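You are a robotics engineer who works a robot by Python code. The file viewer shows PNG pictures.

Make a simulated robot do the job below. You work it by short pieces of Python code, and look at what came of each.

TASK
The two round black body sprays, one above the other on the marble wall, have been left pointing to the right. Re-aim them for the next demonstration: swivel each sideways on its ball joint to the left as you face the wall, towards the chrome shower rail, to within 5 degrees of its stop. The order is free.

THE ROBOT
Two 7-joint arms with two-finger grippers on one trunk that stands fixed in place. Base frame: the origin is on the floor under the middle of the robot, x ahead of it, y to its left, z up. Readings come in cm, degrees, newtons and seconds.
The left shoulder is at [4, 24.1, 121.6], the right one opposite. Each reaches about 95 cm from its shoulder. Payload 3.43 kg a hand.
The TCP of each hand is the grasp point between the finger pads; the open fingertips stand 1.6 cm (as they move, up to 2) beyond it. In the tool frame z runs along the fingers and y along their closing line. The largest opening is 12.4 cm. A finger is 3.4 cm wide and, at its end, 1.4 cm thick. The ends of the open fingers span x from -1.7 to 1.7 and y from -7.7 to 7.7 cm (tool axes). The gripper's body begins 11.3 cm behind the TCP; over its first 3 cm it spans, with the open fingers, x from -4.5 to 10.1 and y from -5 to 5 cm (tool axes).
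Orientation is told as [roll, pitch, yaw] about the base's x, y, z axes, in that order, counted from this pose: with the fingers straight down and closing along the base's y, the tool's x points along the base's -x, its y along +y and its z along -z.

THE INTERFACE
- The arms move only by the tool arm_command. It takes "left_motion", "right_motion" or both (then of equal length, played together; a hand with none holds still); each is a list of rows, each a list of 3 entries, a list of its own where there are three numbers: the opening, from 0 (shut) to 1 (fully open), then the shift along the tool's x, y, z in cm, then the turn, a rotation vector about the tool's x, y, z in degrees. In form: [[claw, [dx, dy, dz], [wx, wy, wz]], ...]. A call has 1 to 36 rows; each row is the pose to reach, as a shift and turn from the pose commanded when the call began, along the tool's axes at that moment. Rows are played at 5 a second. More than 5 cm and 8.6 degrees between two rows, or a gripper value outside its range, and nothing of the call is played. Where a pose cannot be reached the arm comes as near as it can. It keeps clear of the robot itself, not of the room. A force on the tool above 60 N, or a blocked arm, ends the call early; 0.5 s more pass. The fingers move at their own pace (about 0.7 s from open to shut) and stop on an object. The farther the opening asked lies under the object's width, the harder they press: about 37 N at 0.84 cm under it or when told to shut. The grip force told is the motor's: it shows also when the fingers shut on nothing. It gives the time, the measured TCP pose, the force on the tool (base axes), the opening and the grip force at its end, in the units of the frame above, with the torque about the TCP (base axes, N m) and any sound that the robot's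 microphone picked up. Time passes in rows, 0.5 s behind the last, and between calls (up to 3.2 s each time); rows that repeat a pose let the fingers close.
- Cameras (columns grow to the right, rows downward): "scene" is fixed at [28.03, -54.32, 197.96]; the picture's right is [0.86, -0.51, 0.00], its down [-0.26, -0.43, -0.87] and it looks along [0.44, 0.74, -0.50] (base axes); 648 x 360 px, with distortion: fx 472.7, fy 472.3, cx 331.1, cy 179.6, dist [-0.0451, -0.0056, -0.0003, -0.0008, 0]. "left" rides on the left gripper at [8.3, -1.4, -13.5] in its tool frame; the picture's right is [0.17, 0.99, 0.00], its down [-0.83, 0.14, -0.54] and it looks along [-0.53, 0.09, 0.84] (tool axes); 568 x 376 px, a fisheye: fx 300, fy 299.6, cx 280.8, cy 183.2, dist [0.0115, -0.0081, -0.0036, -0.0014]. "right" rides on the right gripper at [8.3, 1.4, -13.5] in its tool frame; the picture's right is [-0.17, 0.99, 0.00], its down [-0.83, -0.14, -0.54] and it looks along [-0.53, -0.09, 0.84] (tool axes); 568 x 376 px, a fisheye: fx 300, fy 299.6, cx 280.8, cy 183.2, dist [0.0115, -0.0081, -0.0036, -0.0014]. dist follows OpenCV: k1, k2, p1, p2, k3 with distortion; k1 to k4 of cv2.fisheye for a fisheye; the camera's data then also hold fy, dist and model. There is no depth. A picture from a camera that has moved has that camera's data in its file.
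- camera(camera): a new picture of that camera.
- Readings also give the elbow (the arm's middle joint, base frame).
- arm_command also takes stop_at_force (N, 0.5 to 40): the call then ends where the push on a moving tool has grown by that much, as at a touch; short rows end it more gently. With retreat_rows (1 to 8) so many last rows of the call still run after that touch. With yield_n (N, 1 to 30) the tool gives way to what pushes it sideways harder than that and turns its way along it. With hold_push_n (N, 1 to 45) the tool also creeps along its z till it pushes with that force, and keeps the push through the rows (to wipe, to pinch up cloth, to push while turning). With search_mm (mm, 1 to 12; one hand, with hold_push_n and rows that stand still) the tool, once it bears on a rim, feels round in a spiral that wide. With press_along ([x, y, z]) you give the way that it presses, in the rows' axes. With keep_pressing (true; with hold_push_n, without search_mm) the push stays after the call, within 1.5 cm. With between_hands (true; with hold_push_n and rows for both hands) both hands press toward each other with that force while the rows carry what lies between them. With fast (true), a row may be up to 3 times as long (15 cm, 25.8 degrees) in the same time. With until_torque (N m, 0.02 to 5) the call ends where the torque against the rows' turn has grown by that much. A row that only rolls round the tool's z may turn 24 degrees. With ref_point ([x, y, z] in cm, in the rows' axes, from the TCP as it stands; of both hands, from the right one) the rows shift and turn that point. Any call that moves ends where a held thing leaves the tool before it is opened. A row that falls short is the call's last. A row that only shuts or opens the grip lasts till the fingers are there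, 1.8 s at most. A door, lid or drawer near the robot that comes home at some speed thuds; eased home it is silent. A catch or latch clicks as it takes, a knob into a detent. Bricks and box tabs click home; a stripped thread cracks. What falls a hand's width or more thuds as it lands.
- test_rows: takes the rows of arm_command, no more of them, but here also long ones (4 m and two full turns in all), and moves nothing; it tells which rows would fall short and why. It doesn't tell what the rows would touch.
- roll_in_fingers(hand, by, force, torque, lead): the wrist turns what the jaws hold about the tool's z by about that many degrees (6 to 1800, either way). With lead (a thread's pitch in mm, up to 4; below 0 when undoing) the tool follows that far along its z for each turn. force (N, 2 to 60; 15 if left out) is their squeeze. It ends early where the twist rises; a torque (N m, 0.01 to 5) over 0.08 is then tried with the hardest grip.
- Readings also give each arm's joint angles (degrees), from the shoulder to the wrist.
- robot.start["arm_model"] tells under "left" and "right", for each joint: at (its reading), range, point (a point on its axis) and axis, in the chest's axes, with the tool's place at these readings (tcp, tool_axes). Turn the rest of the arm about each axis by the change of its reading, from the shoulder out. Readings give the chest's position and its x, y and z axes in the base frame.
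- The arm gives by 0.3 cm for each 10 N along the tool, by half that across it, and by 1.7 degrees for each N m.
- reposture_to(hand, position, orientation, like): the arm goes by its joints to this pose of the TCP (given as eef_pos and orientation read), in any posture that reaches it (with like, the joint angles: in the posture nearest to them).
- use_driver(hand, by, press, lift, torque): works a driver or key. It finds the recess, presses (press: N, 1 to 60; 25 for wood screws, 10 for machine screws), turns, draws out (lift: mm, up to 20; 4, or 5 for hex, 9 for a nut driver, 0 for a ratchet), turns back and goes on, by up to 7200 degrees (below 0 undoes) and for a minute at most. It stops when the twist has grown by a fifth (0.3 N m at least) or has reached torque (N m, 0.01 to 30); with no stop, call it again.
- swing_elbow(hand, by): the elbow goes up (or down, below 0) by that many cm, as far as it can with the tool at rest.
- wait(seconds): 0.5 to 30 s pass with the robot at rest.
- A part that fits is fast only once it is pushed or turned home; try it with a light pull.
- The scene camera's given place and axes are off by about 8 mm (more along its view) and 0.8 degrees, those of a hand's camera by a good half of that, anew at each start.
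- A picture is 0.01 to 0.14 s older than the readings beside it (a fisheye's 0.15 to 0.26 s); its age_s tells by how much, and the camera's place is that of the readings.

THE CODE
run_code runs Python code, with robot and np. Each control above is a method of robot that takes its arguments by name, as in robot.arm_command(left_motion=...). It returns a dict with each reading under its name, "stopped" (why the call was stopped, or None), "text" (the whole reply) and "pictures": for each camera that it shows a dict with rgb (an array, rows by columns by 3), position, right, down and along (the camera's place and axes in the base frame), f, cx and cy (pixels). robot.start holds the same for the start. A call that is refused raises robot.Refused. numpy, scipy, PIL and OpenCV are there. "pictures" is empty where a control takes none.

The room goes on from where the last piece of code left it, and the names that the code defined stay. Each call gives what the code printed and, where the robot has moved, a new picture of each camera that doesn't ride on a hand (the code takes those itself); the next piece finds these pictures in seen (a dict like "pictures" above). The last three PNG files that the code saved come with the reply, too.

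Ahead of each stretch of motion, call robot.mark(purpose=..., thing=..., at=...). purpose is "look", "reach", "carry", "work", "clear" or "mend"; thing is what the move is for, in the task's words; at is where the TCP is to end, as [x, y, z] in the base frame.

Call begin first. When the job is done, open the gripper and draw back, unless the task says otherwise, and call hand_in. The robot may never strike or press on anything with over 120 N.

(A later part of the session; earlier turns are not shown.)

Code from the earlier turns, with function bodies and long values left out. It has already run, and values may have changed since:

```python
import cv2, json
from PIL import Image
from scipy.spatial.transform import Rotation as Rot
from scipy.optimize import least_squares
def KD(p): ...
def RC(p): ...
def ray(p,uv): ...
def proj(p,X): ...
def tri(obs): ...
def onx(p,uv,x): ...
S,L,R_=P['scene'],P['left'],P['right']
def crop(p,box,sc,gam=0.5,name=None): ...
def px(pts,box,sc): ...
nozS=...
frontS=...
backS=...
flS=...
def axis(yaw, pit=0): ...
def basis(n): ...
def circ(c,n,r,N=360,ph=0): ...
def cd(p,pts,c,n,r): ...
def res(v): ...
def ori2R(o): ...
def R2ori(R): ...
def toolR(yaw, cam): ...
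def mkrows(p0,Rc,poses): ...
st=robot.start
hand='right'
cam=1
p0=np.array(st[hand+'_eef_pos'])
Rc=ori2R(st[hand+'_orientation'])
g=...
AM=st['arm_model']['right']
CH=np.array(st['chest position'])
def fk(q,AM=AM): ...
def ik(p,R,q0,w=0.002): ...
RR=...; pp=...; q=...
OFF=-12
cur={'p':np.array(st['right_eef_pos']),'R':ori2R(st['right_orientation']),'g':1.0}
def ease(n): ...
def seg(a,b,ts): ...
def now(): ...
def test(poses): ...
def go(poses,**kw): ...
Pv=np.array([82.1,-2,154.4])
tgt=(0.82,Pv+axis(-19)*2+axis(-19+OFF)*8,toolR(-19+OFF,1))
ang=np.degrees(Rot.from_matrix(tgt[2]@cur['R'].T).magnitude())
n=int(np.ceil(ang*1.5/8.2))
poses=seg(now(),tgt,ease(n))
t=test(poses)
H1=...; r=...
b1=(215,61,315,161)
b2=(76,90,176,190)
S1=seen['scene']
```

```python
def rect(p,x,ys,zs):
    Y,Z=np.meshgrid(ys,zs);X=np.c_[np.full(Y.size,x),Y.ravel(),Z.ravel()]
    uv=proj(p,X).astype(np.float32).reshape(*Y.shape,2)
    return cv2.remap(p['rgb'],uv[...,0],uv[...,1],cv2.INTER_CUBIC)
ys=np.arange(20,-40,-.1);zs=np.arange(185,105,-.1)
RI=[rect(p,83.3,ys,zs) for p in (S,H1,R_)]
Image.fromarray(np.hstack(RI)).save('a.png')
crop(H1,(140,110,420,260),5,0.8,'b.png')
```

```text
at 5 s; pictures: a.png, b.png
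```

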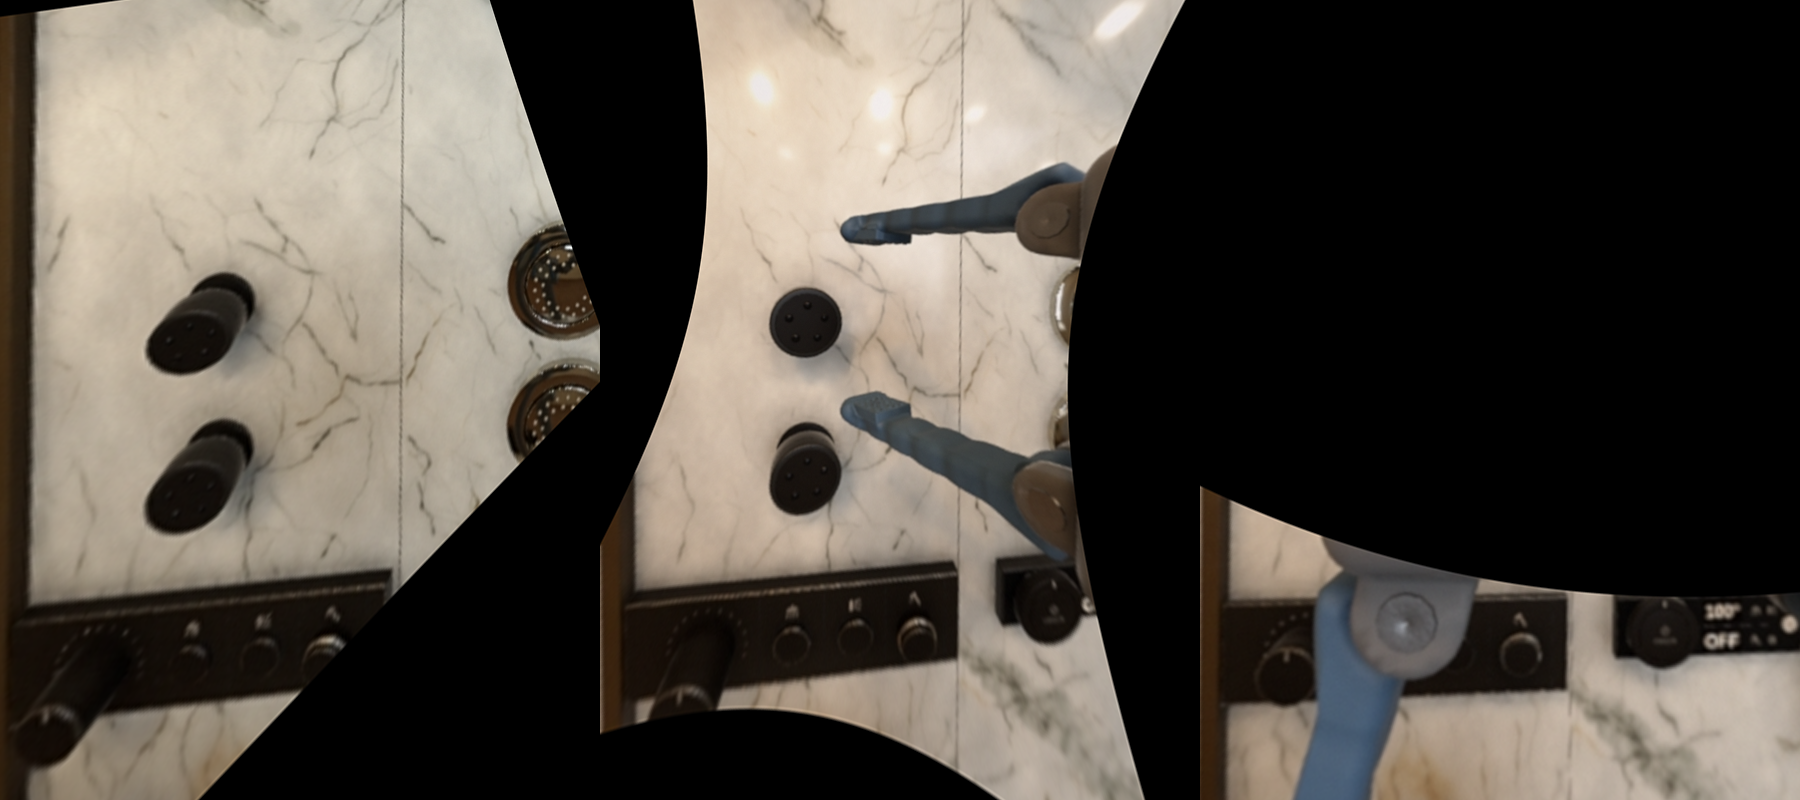

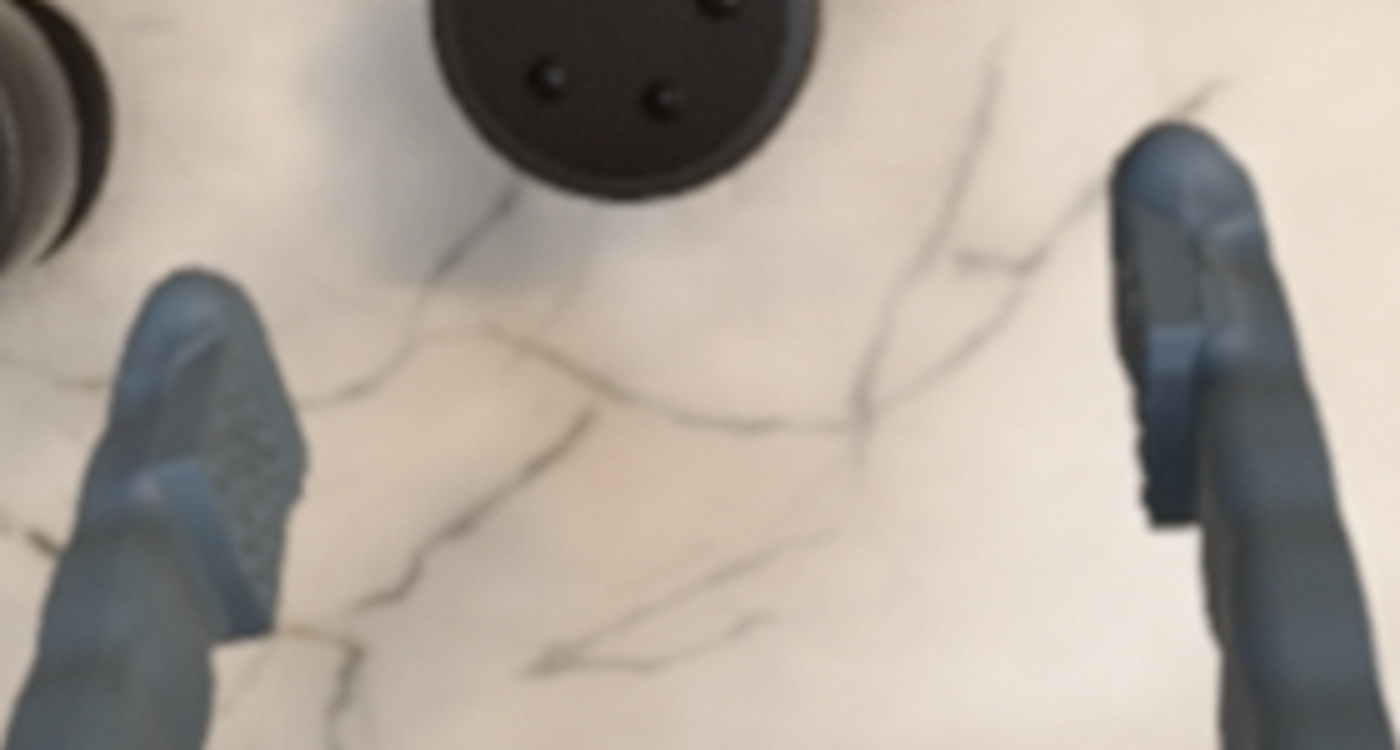

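```python
def r2X(c,r): return np.array([83.3,20-.1*c,185-.1*r])
m=[((312,272),(279,291)),((345,377),(305,392)),((443,241),(395,271)),((312,156),(284,182)),((186,264),(173,277)),((79,556),(80,556)),((322,557),(289,557)),((359,349),(319,366))]
XX=[]
for a,b in m:
    X,e=tri([(S,proj(S,r2X(*a))),(H1,proj(H1,r2X(*b)))]);print(X.round(2),e);XX.append(X)
XX=np.array(XX);c=np.polyfit(XX[:,1],XX[:,0],1);print(c,np.degrees(np.arctan(c[0])))
def rect2(p,c,ys,zs):
    Y,Z=np.meshgrid(ys,zs);X=np.c_[np.polyval(c,Y.ravel()),Y.ravel(),Z.ravel()]
    uv=proj(p,X).astype(np.float32).reshape(*Y.shape,2)
    return cv2.remap(p['rgb'],uv[...,0],uv[...,1],cv2.INTER_CUBIC)
ys=np.arange(20,-35,-.1);zs=np.arange(185,75,-.1)
RI=[rect2(p,c,ys,zs) for p in (S,H1,R_,L)]
Image.fromarray(np.hstack(RI)).save('a.png')
nozH=[px([(688,483),(573,690),(343,648),(308,414),(517,308)],b1,10),px([(535,493),(482,675),(314,641),(270,443),(405,351)],b2,10)]
for i in (0,1): print(tri([(S,nozS[i].mean(0)),(H1,nozH[i].mean(0))]))
```

```text
[ 86.67  -8.33 155.64] [array([-0.8, -2.1]), array([-2.5,  2.9])]
[ 87.56 -11.35 143.83] [array([ 0.1, -2.1]), array([-2.7,  2.2])]
[ 87.7  -21.82 158.13] [array([-0.2, -1.3]), array([-1.2,  1.2])]
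[ 86.28  -8.73 167.95] [array([-0.6, -0.8]), array([-1. ,  1.3])]
[ 85.08   3.27 157.36] [array([-0.3, -0.3]), array([-0.4,  0.7])]
[ 83.08  11.85 129.64] [array([-0. ,  0.1]), array([ 0.1, -0.1])]
[ 87.21  -9.33 124.91] [array([ 0.7, -1.3]), array([-2. ,  0.7])]
[ 87.4  -12.95 146.94] [array([-0.1, -2. ]), array([-2.5,  2.2])]
[-0.14550644 85.32808521] -8.278804260717836
(array([ 81.02913292,  -1.22793001, 152.90481687]), [array([-0.2, -0.4]), array([-0.6,  0.8])])
(array([ 80.94211965,  -1.27409337, 138.52420291]), [array([ 0.3, -1.7]), array([-2.9,  1.8])])
at 5 s; pictures: none, as the robot has not moved
```

View /workdir/runs/start0/a.png

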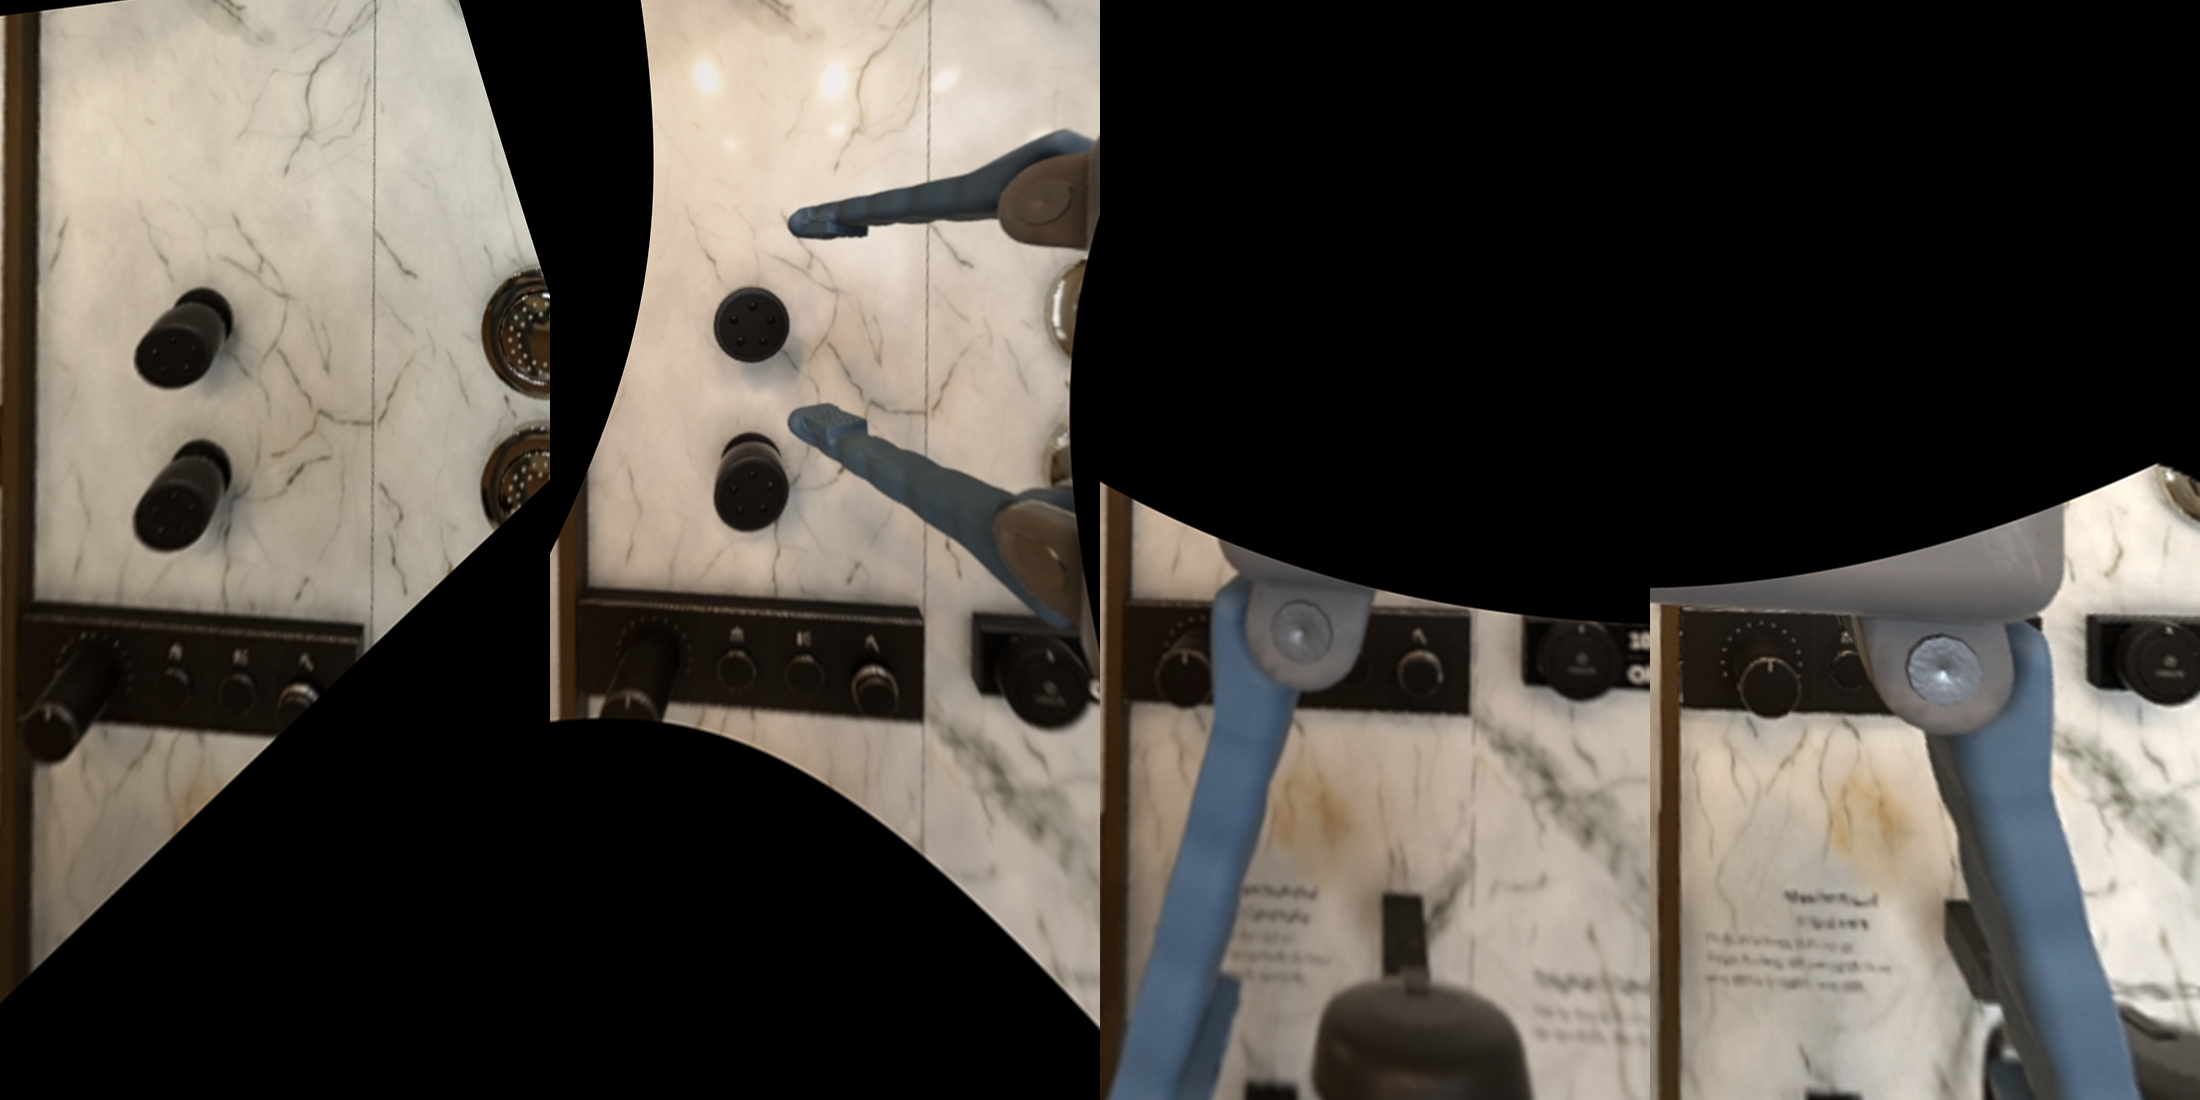

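```python
def hp(a):
    g=np.log(cv2.cvtColor(a,cv2.COLOR_RGB2GRAY).astype(np.float32)+5);return cv2.GaussianBlur(g,(0,0),1.3)-cv2.GaussianBlur(g,(0,0),6)
def wallmatches(pa,pb,c,ys,zs,h=18,sr=16,th=.75,step=24):
    A,B=rect2(pa,c,ys,zs),rect2(pb,c,ys,zs);ga,gb=hp(A),hp(B);out=[]
    for r in range(h+sr+8,len(zs)-h-sr-8,step):
        for cc in range(h+sr+8,len(ys)-h-sr-8,step):
            if A[r-h-8:r+h+8,cc-h-8:cc+h+8,0].min()<70: continue
            T=ga[r-h:r+h+1,cc-h:cc+h+1]
            gy,gx=np.gradient(T);ev=np.linalg.eigvalsh([[(gx*gx).sum(),(gx*gy).sum()],[(gx*gy).sum(),(gy*gy).sum()]])
            if ev[0]<0.004 or ev[0]/ev[1]<.15: continue
            M=cv2.matchTemplate(gb[r-h-sr:r+h+sr+1,cc-h-sr:cc+h+sr+1],T,cv2.TM_CCOEFF_NORMED)
            i,j=np.unravel_index(M.argmax(),M.shape)
            if M[i,j]<th or min(i,j)==0 or max(i,j)==2*sr: continue
            di=.5*(M[i-1,j]-M[i+1,j])/(M[i-1,j]-2*M[i,j]+M[i+1,j]);dj=.5*(M[i,j-1]-M[i,j+1])/(M[i,j-1]-2*M[i,j]+M[i,j+1])
            def X(r,cc):
                y=ys[0]-.1*cc;return np.array([np.polyval(c,y),y,zs[0]-.1*r])
            out.append((proj(pa,X(r,cc)),proj(pb,X(r+i+di-sr,cc+j+dj-sr))))
    return np.array(out)
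c=np.array([-.11,85.3]);ys=np.arange(20,-45,-.1);zs=np.arange(185,70,-.1)
V={'S':(S,0),'H1':(H1,1),'R':(R_,1),'L':(L,2)}
WM={}
for a,b in [('S','H1'),('R','L'),('R','H1'),('L','H1'),('L','S')]:
    w=wallmatches(V[a][0],V[b][0],c,ys,zs);print(a,b,len(w))
    if len(w): WM[a,b]=w
def adj(p,d):
    q=dict(p);Rm=RC(p);q['position']=p['position']+Rm@d[:3];Rn=Rm@Rot.from_rotvec(d[3:],degrees=True).as_matrix()
    q['right'],q['down'],q['along']=Rn.T;return q
def onwall(p,uv,x0,wy):
    n=axis(wy);d=ray(p,uv);t=((np.array([x0,0,0])-p['position'])@n)/(d@n);return p['position']+d*np.asarray(t)[...,None]
# observations: (view, spray, state, kind, pts)
OB=[]
for i in (0,1): OB+=[('S',i,i,'noz',nozS[i]),('S',i,i,'front',frontS[i]),('S',i,i,'back',backS[i]),('S',i,i,'fl',flS[i]),('H1',i,i,'noz',nozH[i])]
OB+=[('H1',0,0,'front',px([(500,112),(775,228),(890,500),(778,778),(505,893),(228,775),(111,500),(226,226)],b1,10)),
     ('H1',1,1,'front',px([(330,188),(220,258),(158,370),(140,490),(170,640),(255,775),(360,838),(450,848),(560,812)],b2,10)),
     ('H1',1,1,'back',px([(610,180),(690,235),(760,330),(800,470),(795,570),(765,650)],b2,10)),
     ('H1',1,1,'fl',px([(700,183),(780,235),(840,325),(868,440),(852,555),(800,650)],b2,10))]
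names=['x0','wy','y0','z0','y1','z1','dp','Lf','Lb','r','rf','rn','dn']
def resid(v,show=False):
    x0,wy,y0,z0,y1,z1,dp,Lf,Lb,r,rf,rn,dn=v[:13];D=v[13:31].reshape(3,6);A=v[31:]
    C={k:adj(p,D[j]) for k,(p,j) in V.items()}
    o=[D[0]/[.6,.6,1,.5,.5,.5],D[1]/[.3,.3,.5,.3,.3,.3],D[2]/[.3,.3,.5,.3,.3,.3],[(y0-y1)/.05]]
    for (a,b),w in WM.items():
        e=(proj(C[b],onwall(C[a],w[:,0],x0,wy))-w[:,1]).ravel();o.append(e/.5)
        if show: print(a,b,np.median(abs(e)).round(2))
    for k,i,s,kind,pts in OB:
        y,z=((y0,z0),(y1,z1))[i];W=np.array([x0+y*np.tan(np.radians(wy)),y,z]);Pv=W+axis(wy)*dp;n=axis(A[s])
        if kind=='noz': e=(proj(C[k],circ(Pv+n*(Lf+dn),n,rn,5))-pts).ravel();e=e[~np.isnan(e)]
        elif kind=='front': e=cd(C[k],pts,Pv+n*Lf,n,r)
        elif kind=='back': e=cd(C[k],pts,Pv+n*Lb,n,r)
        else: e=cd(C[k],pts,W,axis(wy),rf)
        o.append(e/.5)
        if show: print(k,i,kind,np.sqrt(np.mean(e**2)).round(2),end='; ')
    return np.concatenate(o)
def solve(v0):
    f=least_squares(resid,v0,loss='soft_l1');sd=np.sqrt(np.diag(np.linalg.pinv(f.jac.T@f.jac)))
    resid(f.x,True);print()
    print({n:(round(a,2),round(s,2)) for n,a,s in zip(names,f.x.tolist(),sd.tolist())});print(f.x[13:31].reshape(3,6).round(2));print('aims',f.x[31:].round(1),sd[31:].round(1));return f.x
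v=solve(np.r_[85.3,-6,0,153,0,138.5,1.4,2.8,.8,3.3,3.3,1.6,.3,np.zeros(18),-19,-19])
```

```text
S H1 76
R L 55
R H1 25
L H1 1
L S 6
S H1 0.17
R L 0.08
R H1 0.12
L H1 0.13
L S 0.13
S 0 noz 0.46; S 0 front 0.57; S 0 back 0.23; S 0 fl 0.7; H1 0 noz 0.69; S 1 noz 0.24; S 1 front 0.23; S 1 back 0.33; S 1 fl 0.23; H1 1 noz 0.37; H1 0 front 0.34; H1 1 front 0.24; H1 1 back 0.39; H1 1 fl 0.23; 
{'x0': (86.12, 0.52), 'wy': (-5.27, 0.18), 'y0': (0.13, 0.21), 'z0': (152.88, 0.21), 'y1': (0.11, 0.2), 'z1': (138.06, 0.31), 'dp': (0.7, 0.33), 'Lf': (3.8, 0.35), 'Lb': (1.27, 0.33), 'r': (3.29, 0.04), 'rf': (3.19, 0.04), 'rn': (1.7, 0.02), 'dn': (-0.06, 0.06)}
[[ 0.44 -0.19  0.39  0.02 -0.01 -0.53]
 [ 0.25 -0.14  0.05 -0.19 -0.67 -0.3 ]
 [ 0.27  0.31  0.32 -0.11  0.19 -0.11]]
aims [-15.7 -15.5] [1.1 0.9]
at 5 s; pictures: none, as the robot has not moved
```

```python
T1=(np.array(r['right_eef_pos']),ori2R(r['right_orientation']))
pairs=[(px([(272,635),(1152,525)],(140,110),5),5.04),(px([(196,460),(1152,330)],(140,110),5),5.04),(px([(195,267),(1172,121)],(140,110),5),None)]
def sym(cam,pr):
    def e(u): return (proj(cam,T1[0]+np.array([[u[0],-u[1],u[2]],[u[0],u[1],u[2]]])@T1[1].T+u[3]*T1[1][:,1])-pr).ravel()
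    return e
for cam_ in (H1,adj(H1,v[19:25])):
    for pr,w in pairs[:2]:
        e=sym(cam_,pr);f=least_squares(lambda u:e([u[0],w,u[1],u[2]]),[0,0,0]);print(f.x.round(2),f.fun.round(2))
    e=sym(cam_,pairs[2][0]);f=least_squares(lambda u:e([u[0],5.79,u[1],u[2]]),[0,0,0]);print(f.x.round(2),f.fun.round(2))
def model(v,i):
    x0,wy=v[:2];y,z=v[2+2*i:4+2*i];W=np.array([x0+y*np.tan(np.radians(wy)),y,z]);return W,W+axis(wy)*v[6]
for i in (0,1):
    W,Pv=model(v,i);print(W,Pv+axis(v[31+i])*v[7])
a=crop(S1,(390,160,470,270),10,0.6)
for cam_,col in ((S,(255,0,0)),(adj(S,v[13:19]),(0,255,0))):
  for sy in (1,-1):
    box=np.array([[1.7,5.04*sy,1.8],[-1.7,5.04*sy,1.8],[-1.7,6.5*sy,1.8],[1.7,6.5*sy,1.8]])
    uv=(proj(cam_,T1[0]+box@T1[1].T)-[390,160]+.5)*10
    cv2.polylines(a,[uv.astype(np.int32)],True,col,1)
Image.fromarray(a).save('a.png')
poses=[]
for i in (0,1):
    W,Pv=model(v,i);Pv=W+axis(v[1])*1.5
    g=lambda a,b=0:(1,Pv+axis(a)*2+axis(a+OFF)*b,toolR(a+OFF,1))
    poses+=[g(-15.6,4),g(-15.6),g(5),g(15),g(20),g(25),g(20,5)]
print(test(poses))
```

```text
[-2.35 -1.11 -0.53] [ 0.    0.02 -0.   -0.02]
[ 0.18 -1.08 -0.54] [ 0.03  0.22 -0.03 -0.21]
[ 1.14  1.67 -0.31] [ 0.03  0.15 -0.02 -0.14]
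[-2.3  -1.05 -0.46] [-0.06 -0.62  0.08  0.57]
[ 0.23 -1.02 -0.47] [-0.04 -0.33  0.04  0.3 ]
[ 1.18  1.73 -0.28] [-0.04 -0.24  0.03  0.22]
[8.61101687e+01 1.33944126e-01 1.52881740e+02] [ 81.7544128   -0.95836179 152.88173964]
[8.61127775e+01 1.05679716e-01 1.38057478e+02] [ 81.75415136  -0.97636056 138.05747829]
every row is in reach
at 5 s; pictures: scene, a.png
```

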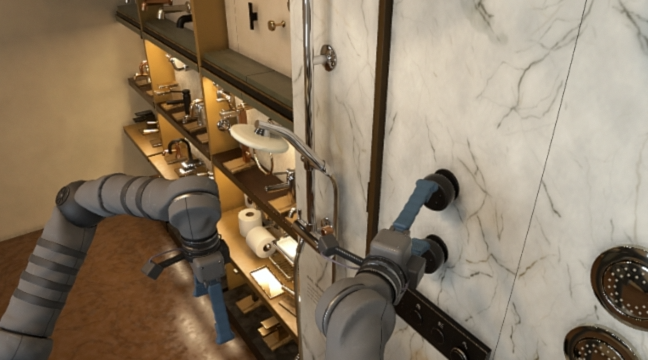

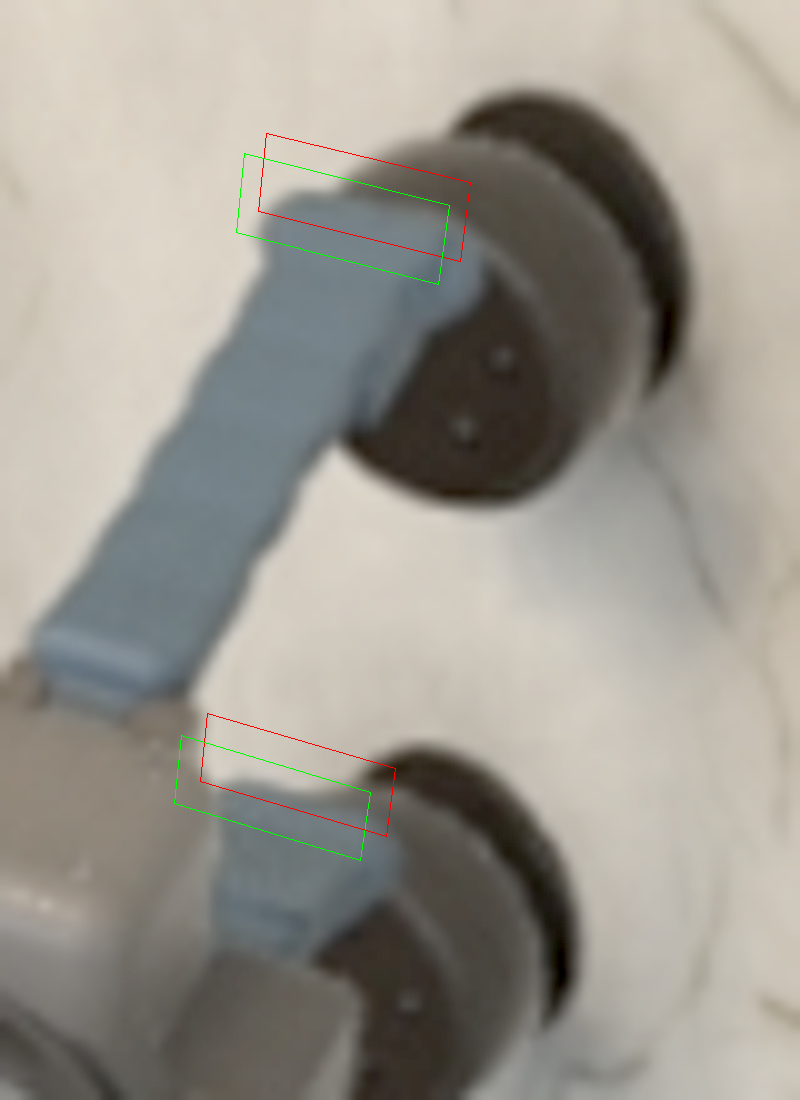

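```python
fb=[(H1,(145,155,215,245)),(H1,(345,130,415,220)),(R_,(130,160,200,250)),(R_,(365,130,435,220)),(L,(115,115,185,205)),(L,(355,150,425,240))]
ims=[crop(p,b,10,0.6) for p,b in fb]
for k,nm in enumerate('abc'): Image.fromarray(np.hstack(ims[2*k:2*k+2])).save(nm+'.png')
```

```text
at 5 s; pictures: a.png, b.png, c.png
```

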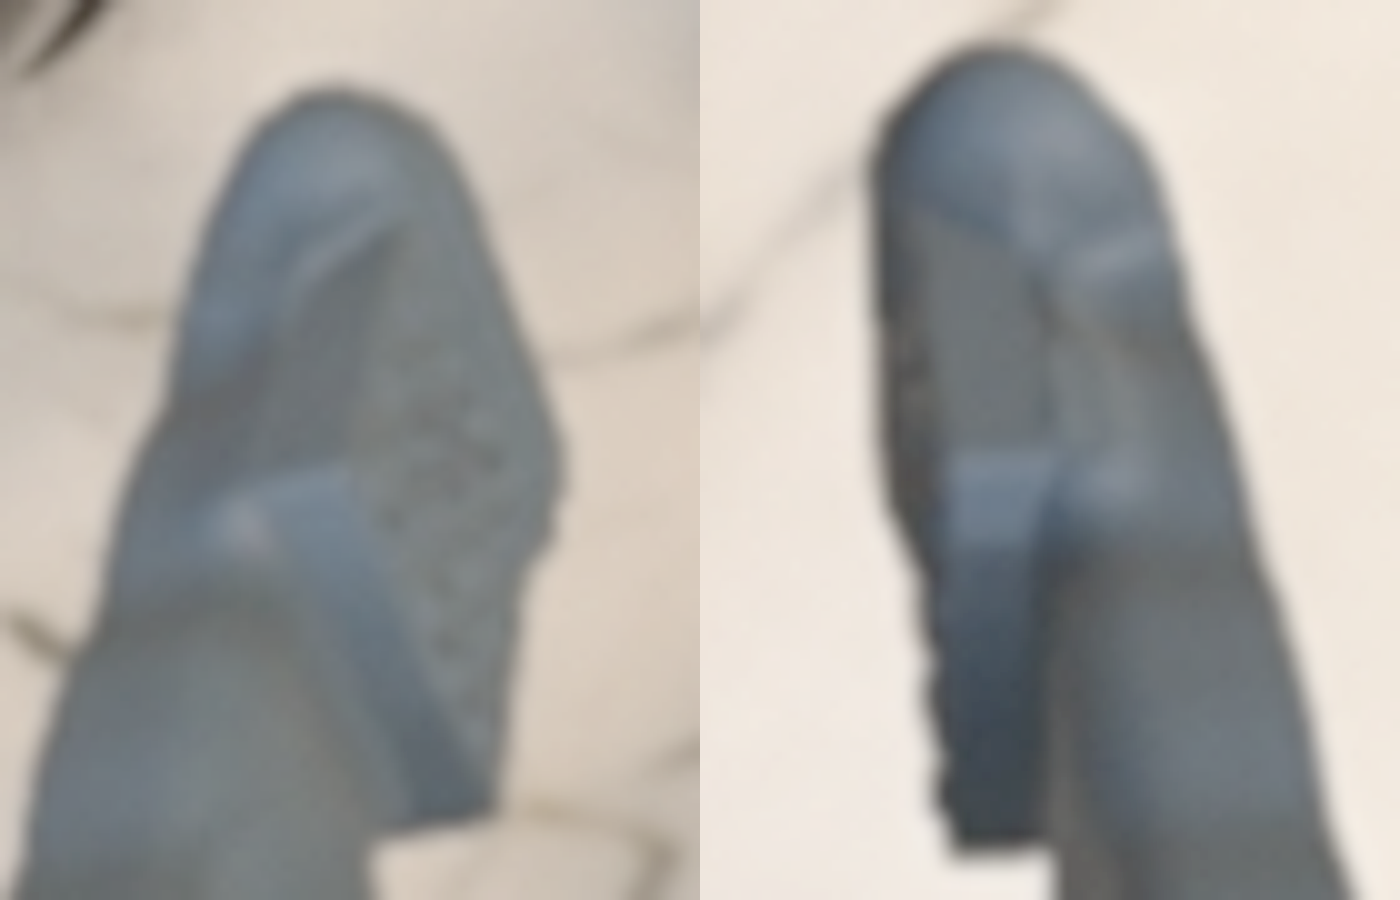

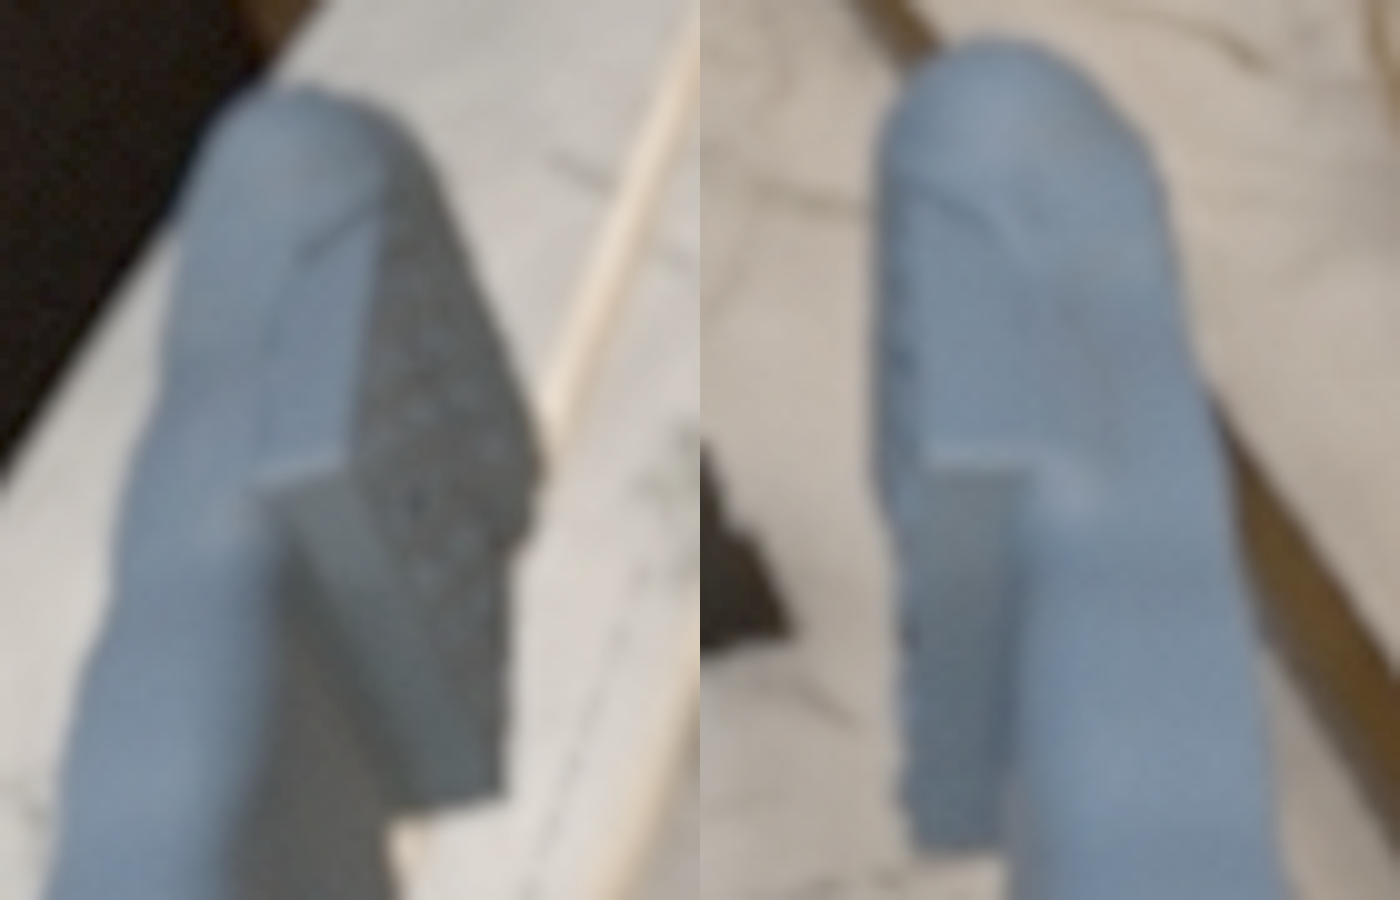

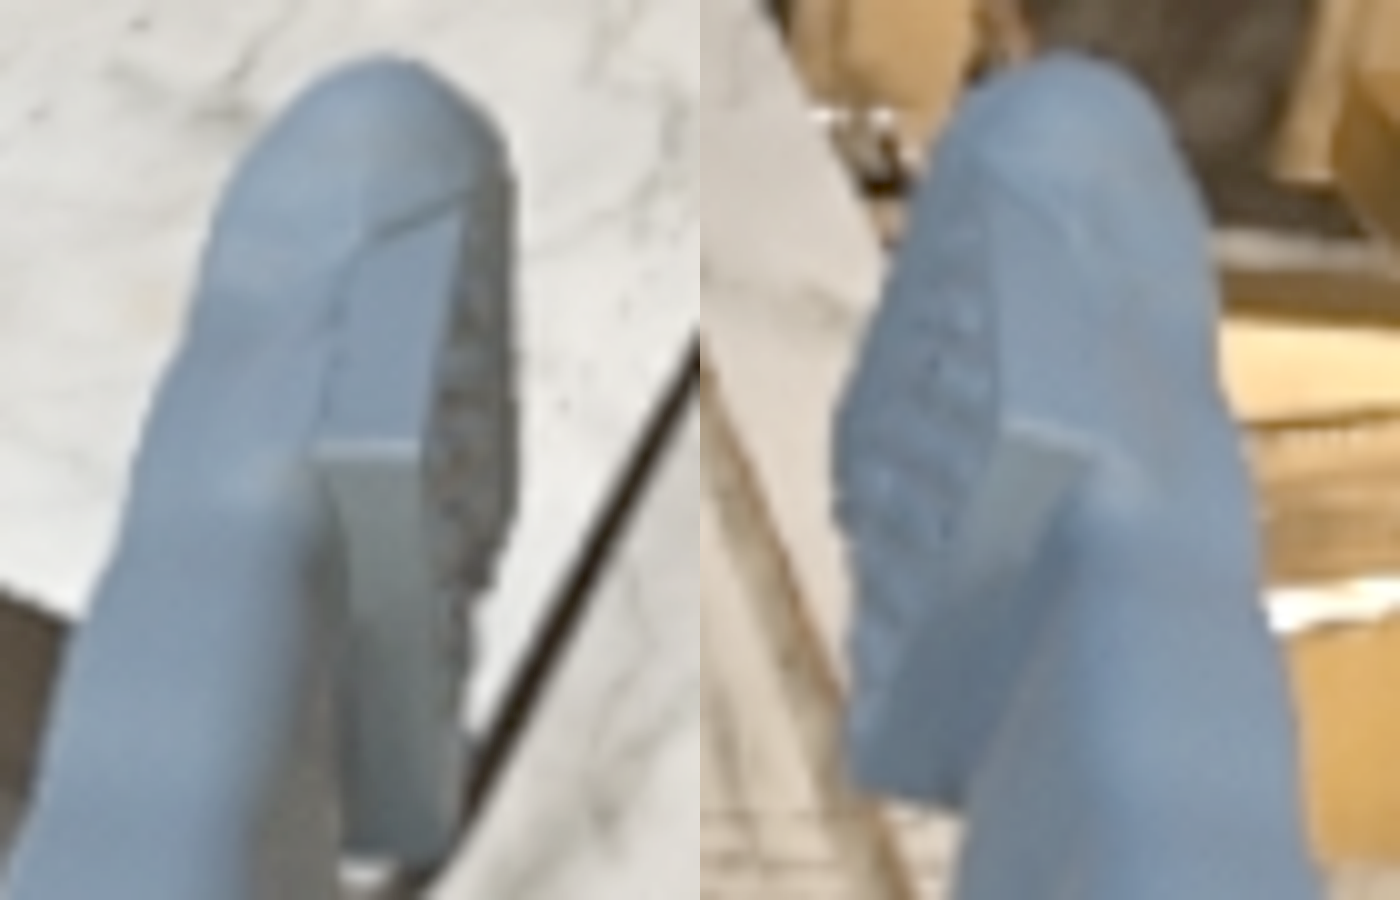

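```python
def pad(k,a,b): return np.r_[px(a,fb[2*k][1],10),px(np.array(b)-[700,0],fb[2*k+1][1],10)]
TS={h:(np.array(st[h+'_eef_pos']),ori2R(st[h+'_orientation'])) for h in ('left','right')}
PADS=[('H1',T1,5.04,1,pad(0,[(343,466),(498,818)],[(950,452),(950,857)])),
      ('R',TS['right'],6.19,0,pad(1,[(348,463),(505,802)],[(925,453),(910,855)])),
      ('L',TS['left'],6.19,0,pad(2,[(420,448),(448,862)],[(1005,425),(853,790)]))]
if 'resid0' not in globals(): resid0=resid
def resid(v,show=False):
    w,dy,zb,dz=v[-4:];D=v[13:31].reshape(3,6);o=[resid0(v[:-4],show),[dy/.1,(dz-.2)/.2]]
    for k,(p,R),hw,f_,pts in PADS:
        z=zb+dz*f_;y=hw+dy
        X=p+np.array([[w,-y,z],[-w,-y,z],[w,y,z],[-w,y,z]])@R.T
        e=(proj(adj(V[k][0],D[V[k][1]]),X)-pts).ravel();o.append(e/.6)
        if show: print('pad',k,e.round(1))
    return np.concatenate(o)
def solve(v0):
    def rr(v):
        e=resid(v).copy();e[19:]=np.sign(e[19:])*np.sqrt(2*(np.sqrt(1+e[19:]**2)-1));return e
    f=least_squares(rr,v0);sd=np.sqrt(np.diag(np.linalg.pinv(f.jac.T@f.jac)))
    resid(f.x,True);print()
    print({n:(round(a,2),round(s,2)) for n,a,s in zip(names,f.x.tolist(),sd.tolist())});print(f.x[13:31].reshape(3,6).round(2));print('aims',f.x[31:-4].round(1),sd[31:-4].round(1),'pad',f.x[-4:].round(2))
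    for i in (0,1):
        W,Pv=model(f.x,i);print(W.round(2),(Pv+axis(f.x[31+i])*f.x[7]).round(2))
    return f.x
v2=solve(np.r_[v,1.25,0,-1.5,.2])
a=crop(S1,(390,160,470,270),10,0.6)
for cam_,col in ((adj(S,v2[13:19]),(0,255,0)),):
  for sy in (1,-1):
    box=np.array([[1.7,5.04*sy,1.8],[-1.7,5.04*sy,1.8],[-1.25,5.04*sy,v2[-2]+v2[-1]],[1.25,5.04*sy,v2[-2]+v2[-1]]])
    uv=(proj(cam_,T1[0]+box@T1[1].T)-[390,160]+.5)*10
    cv2.polylines(a,[uv.astype(np.int32)],True,col,1)
Image.fromarray(a).save('a.png')
```

```text
S H1 0.19
R L 0.09
R H1 0.14
L H1 0.16
L S 0.12
S 0 noz 0.46; S 0 front 0.57; S 0 back 0.22; S 0 fl 0.71; H1 0 noz 0.7; S 1 noz 0.24; S 1 front 0.24; S 1 back 0.33; S 1 fl 0.22; H1 1 noz 0.38; H1 0 front 0.33; H1 1 front 0.23; H1 1 back 0.38; H1 1 fl 0.23; pad H1 [ 1.6 -0.3  1.7 -0.  -4.1  1.4 -3.8  1. ]
pad R [-2.7 -0.9 -1.7 -0.3  1.6 -0.1  1.3 -0.3]
pad L [-0.   0.1 -0.3 -0.3  0.5  0.2 -0.1  0. ]

{'x0': (85.03, 0.29), 'wy': (-5.32, 0.15), 'y0': (0.48, 0.09), 'z0': (153.38, 0.05), 'y1': (0.45, 0.08), 'z1': (138.67, 0.12), 'dp': (0.7, 0.3), 'Lf': (3.76, 0.32), 'Lb': (1.25, 0.3), 'r': (3.26, 0.02), 'rf': (3.17, 0.03), 'rn': (1.69, 0.02), 'dn': (-0.06, 0.05)}
[[-0.46 -0.36  0.46  0.09 -0.07 -0.55]
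 [ 0.58 -0.54 -0.92 -0.18 -0.65 -0.25]
 [ 0.47  0.1  -0.76 -0.02  0.41 -0.11]]
aims [-15.8 -15.6] [0.9 0.8] pad [ 1.27 -0.3  -1.84 -0.11]
[ 84.98   0.48 153.38] [ 80.66  -0.61 153.38]
[ 84.98   0.45 138.67] [ 80.66  -0.62 138.67]
at 5 s; pictures: a.png
```

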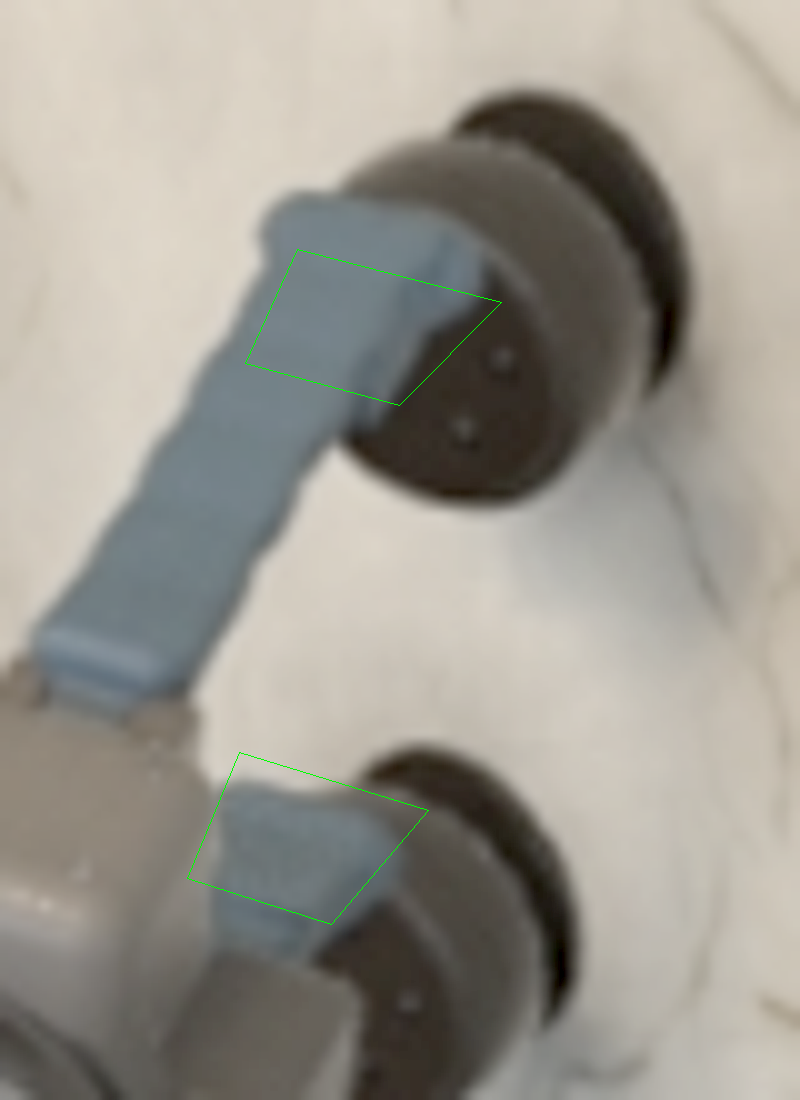

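```python
def resid(v,show=False):
    w,dy,zb,dy1=v[-4:];D=v[13:31].reshape(3,6);o=[resid0(v[:-4],show),[dy/.5,dy1/.5]]
    for k,(p,R),hw,f_,pts in PADS:
        z=zb+.1*f_;y=hw+(dy1 if f_ else dy)
        X=p+np.array([[w,-y,z],[-w,-y,z],[w,y,z],[-w,y,z]])@R.T
        e=(proj(adj(V[k][0],D[V[k][1]]),X)-pts).ravel();o.append(e/.6)
        if show: print('pad',k,e.round(1))
    # pad back corners in the scene picture
    X=T1[0]+np.array([[-w,5.04+dy1,zb+.1],[-w,-5.04-dy1,zb+.1],[w,-5.04-dy1,zb+.1]])@T1[1].T
    e=(proj(adj(S,D[0]),X)-px([(372,428),(312,928),(215,895)],(390,160),10))[:2].ravel();o.append(e/1.)
    if show: print('padS',e.round(1))
    return np.concatenate(o)
v2=solve(np.r_[v,1.25,0,-1.5,0])
cl=adj(L,v2[25:31]);p,R=TS['left']
for uv in pad(2,[(465,205),(420,448)],[(985,195),(1005,425)]):
    d=R.T@ray(cl,uv);o=R.T@(cl['position']-p);print((o+d*(v2[-4]-o[0])/d[0]).round(2))
crop(S1,(150,250,250,355),9,0.6,'a.png')
```

```text
S H1 0.18
R L 0.08
R H1 0.12
L H1 0.12
L S 0.12
S 0 noz 0.46; S 0 front 0.57; S 0 back 0.22; S 0 fl 0.69; H1 0 noz 0.7; S 1 noz 0.24; S 1 front 0.24; S 1 back 0.33; S 1 fl 0.23; H1 1 noz 0.39; H1 0 front 0.33; H1 1 front 0.23; H1 1 back 0.39; H1 1 fl 0.23; pad H1 [-0.1 -0.9 -0.2 -1.3 -0.1 -0.2 -0.1 -1.3]
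pad R [-0.3  0.3  0.5  0.6  0.3  1.5  0.1  0.9]
pad L [ 0.   0.2  0.   0.1  0.3 -0.2 -0.3 -0. ]
padS [-0.3 -1.  -0.5 -2. ]

{'x0': (85.33, 0.16), 'wy': (-5.28, 0.15), 'y0': (0.3, 0.09), 'z0': (153.27, 0.03), 'y1': (0.28, 0.08), 'z1': (138.55, 0.08), 'dp': (0.69, 0.3), 'Lf': (3.77, 0.32), 'Lb': (1.26, 0.3), 'r': (3.27, 0.02), 'rf': (3.17, 0.03), 'rn': (1.69, 0.02), 'dn': (-0.06, 0.05)}
[[-0.15 -0.28  0.52  0.1  -0.04 -0.48]
 [ 0.53 -0.36 -0.6  -0.2  -0.66 -0.2 ]
 [ 0.52  0.32 -0.22 -0.06  0.17 -0.  ]]
aims [-15.8 -15.5] [0.9 0.8] pad [ 1.21 -0.64 -2.18 -0.28]
[ 85.3    0.3  153.27] [ 80.98  -0.79 153.27]
[ 85.3    0.28 138.55] [ 80.98  -0.79 138.55]
[ 1.21 -6.27  0.45]
[ 1.21 -5.56 -2.16]
[1.21 6.2  0.26]
[ 1.21  5.53 -2.2 ]
at 5 s; pictures: a.png
```

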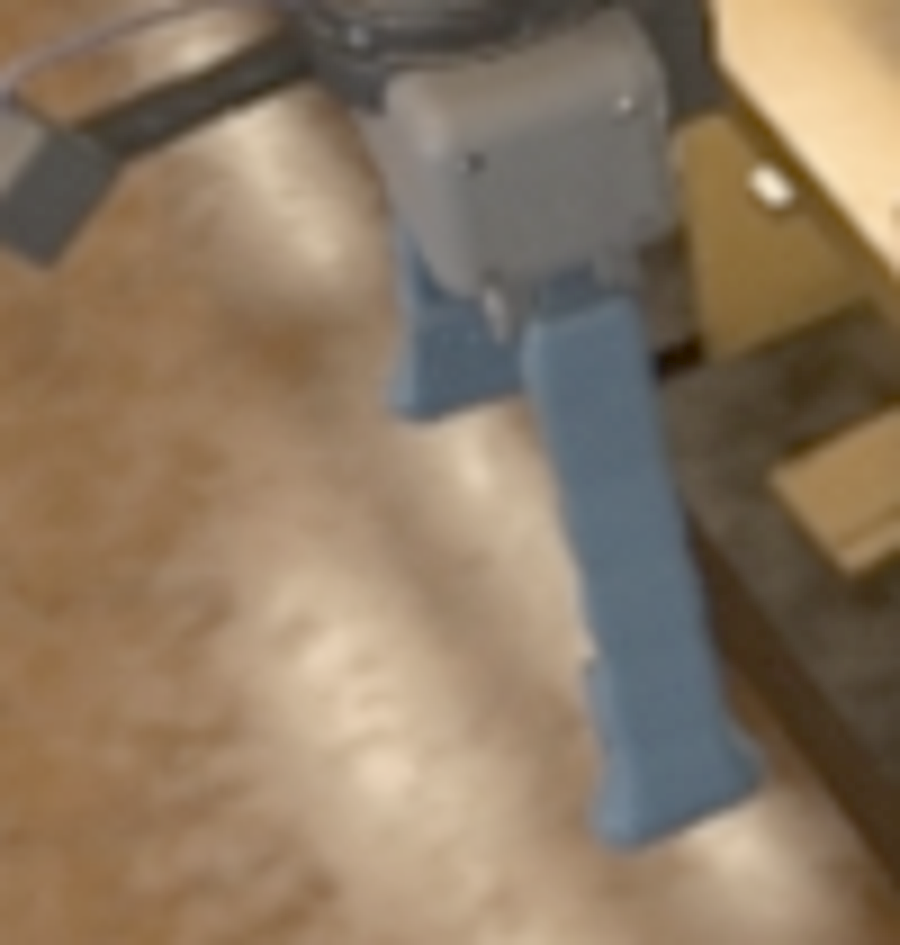

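```python
v=v2
W,Pv=model(v,0);a0=v[31];G=Pv+axis(a0)*(v[7]-0.8);hy=a0+OFF;Rg=toolR(hy,1)
def bez(a,b,ctrl,ts):
    out=seg(a,b,ts);pts=[a[1]]+list(ctrl)+[b[1]]
    def B(t):
        q=list(pts)
        while len(q)>1:q=[(1-t)*u+t*w for u,w in zip(q,q[1:])]
        return q[0]
    return [(g,B(t),R) for (g,_,R),t in zip(out,ts)]
poses=bez(now(),(0.72,G,Rg),[G+axis(hy)*6],ease(9))
robot.mark(purpose='reach',thing='upper body spray',at=G.tolist())
r=go(poses);T2=(np.array(r['right_eef_pos']),ori2R(r['right_orientation']))
H2=robot.camera(camera='right')['pictures']['right']
def overlay(p,j,box,sc,aims,name,vv=None):
    vv=v if vv is None else vv
    a=crop(p,box,sc,0.55);cam_=adj(p,vv[13+6*j:19+6*j])
    for i,aim in enumerate(aims):
        W,Pv=model(vv,i);n=axis(aim)
        for c_,n_,r_,N,col in [(Pv+n*vv[7],n,vv[9],48,(255,0,0)),(Pv+n*vv[8],n,vv[9],48,(0,200,0)),(W,axis(vv[1]),vv[10],48,(0,0,255)),(Pv+n*(vv[7]+vv[12]),n,vv[11],5,(255,255,0))]:
            for u in (proj(cam_,circ(c_,n_,r_,N))-box[:2]+.5)*sc: cv2.circle(a,tuple(int(k) for k in u),2,col,-1)
    Image.fromarray(a).save(name)
overlay(H2,1,(20,100,440,330),4,v[31:33],'r.png')
```

```text
clock: 7.0
right_eef_pos: [81.74, -0.55, 153.29]
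right_orientation: [90.1, 0.3, -62.2]
right_wrist_force: [0.6, -0.7, 0.1]
right_ft_torque: [0.01, -0.02, -0.01]
right_width: 9.0
right_grasp_force: 0.2
right_joint angles: [106.3, 10.4, -57.7, 52.2, -135.8, 46.6, -82.6]
right_elbow: [38.8, -28.22, 133.64]
right joints allow a turn about the tool's z of: [270.0, -100.0]
at 7 s; pictures: scene, r.png
```

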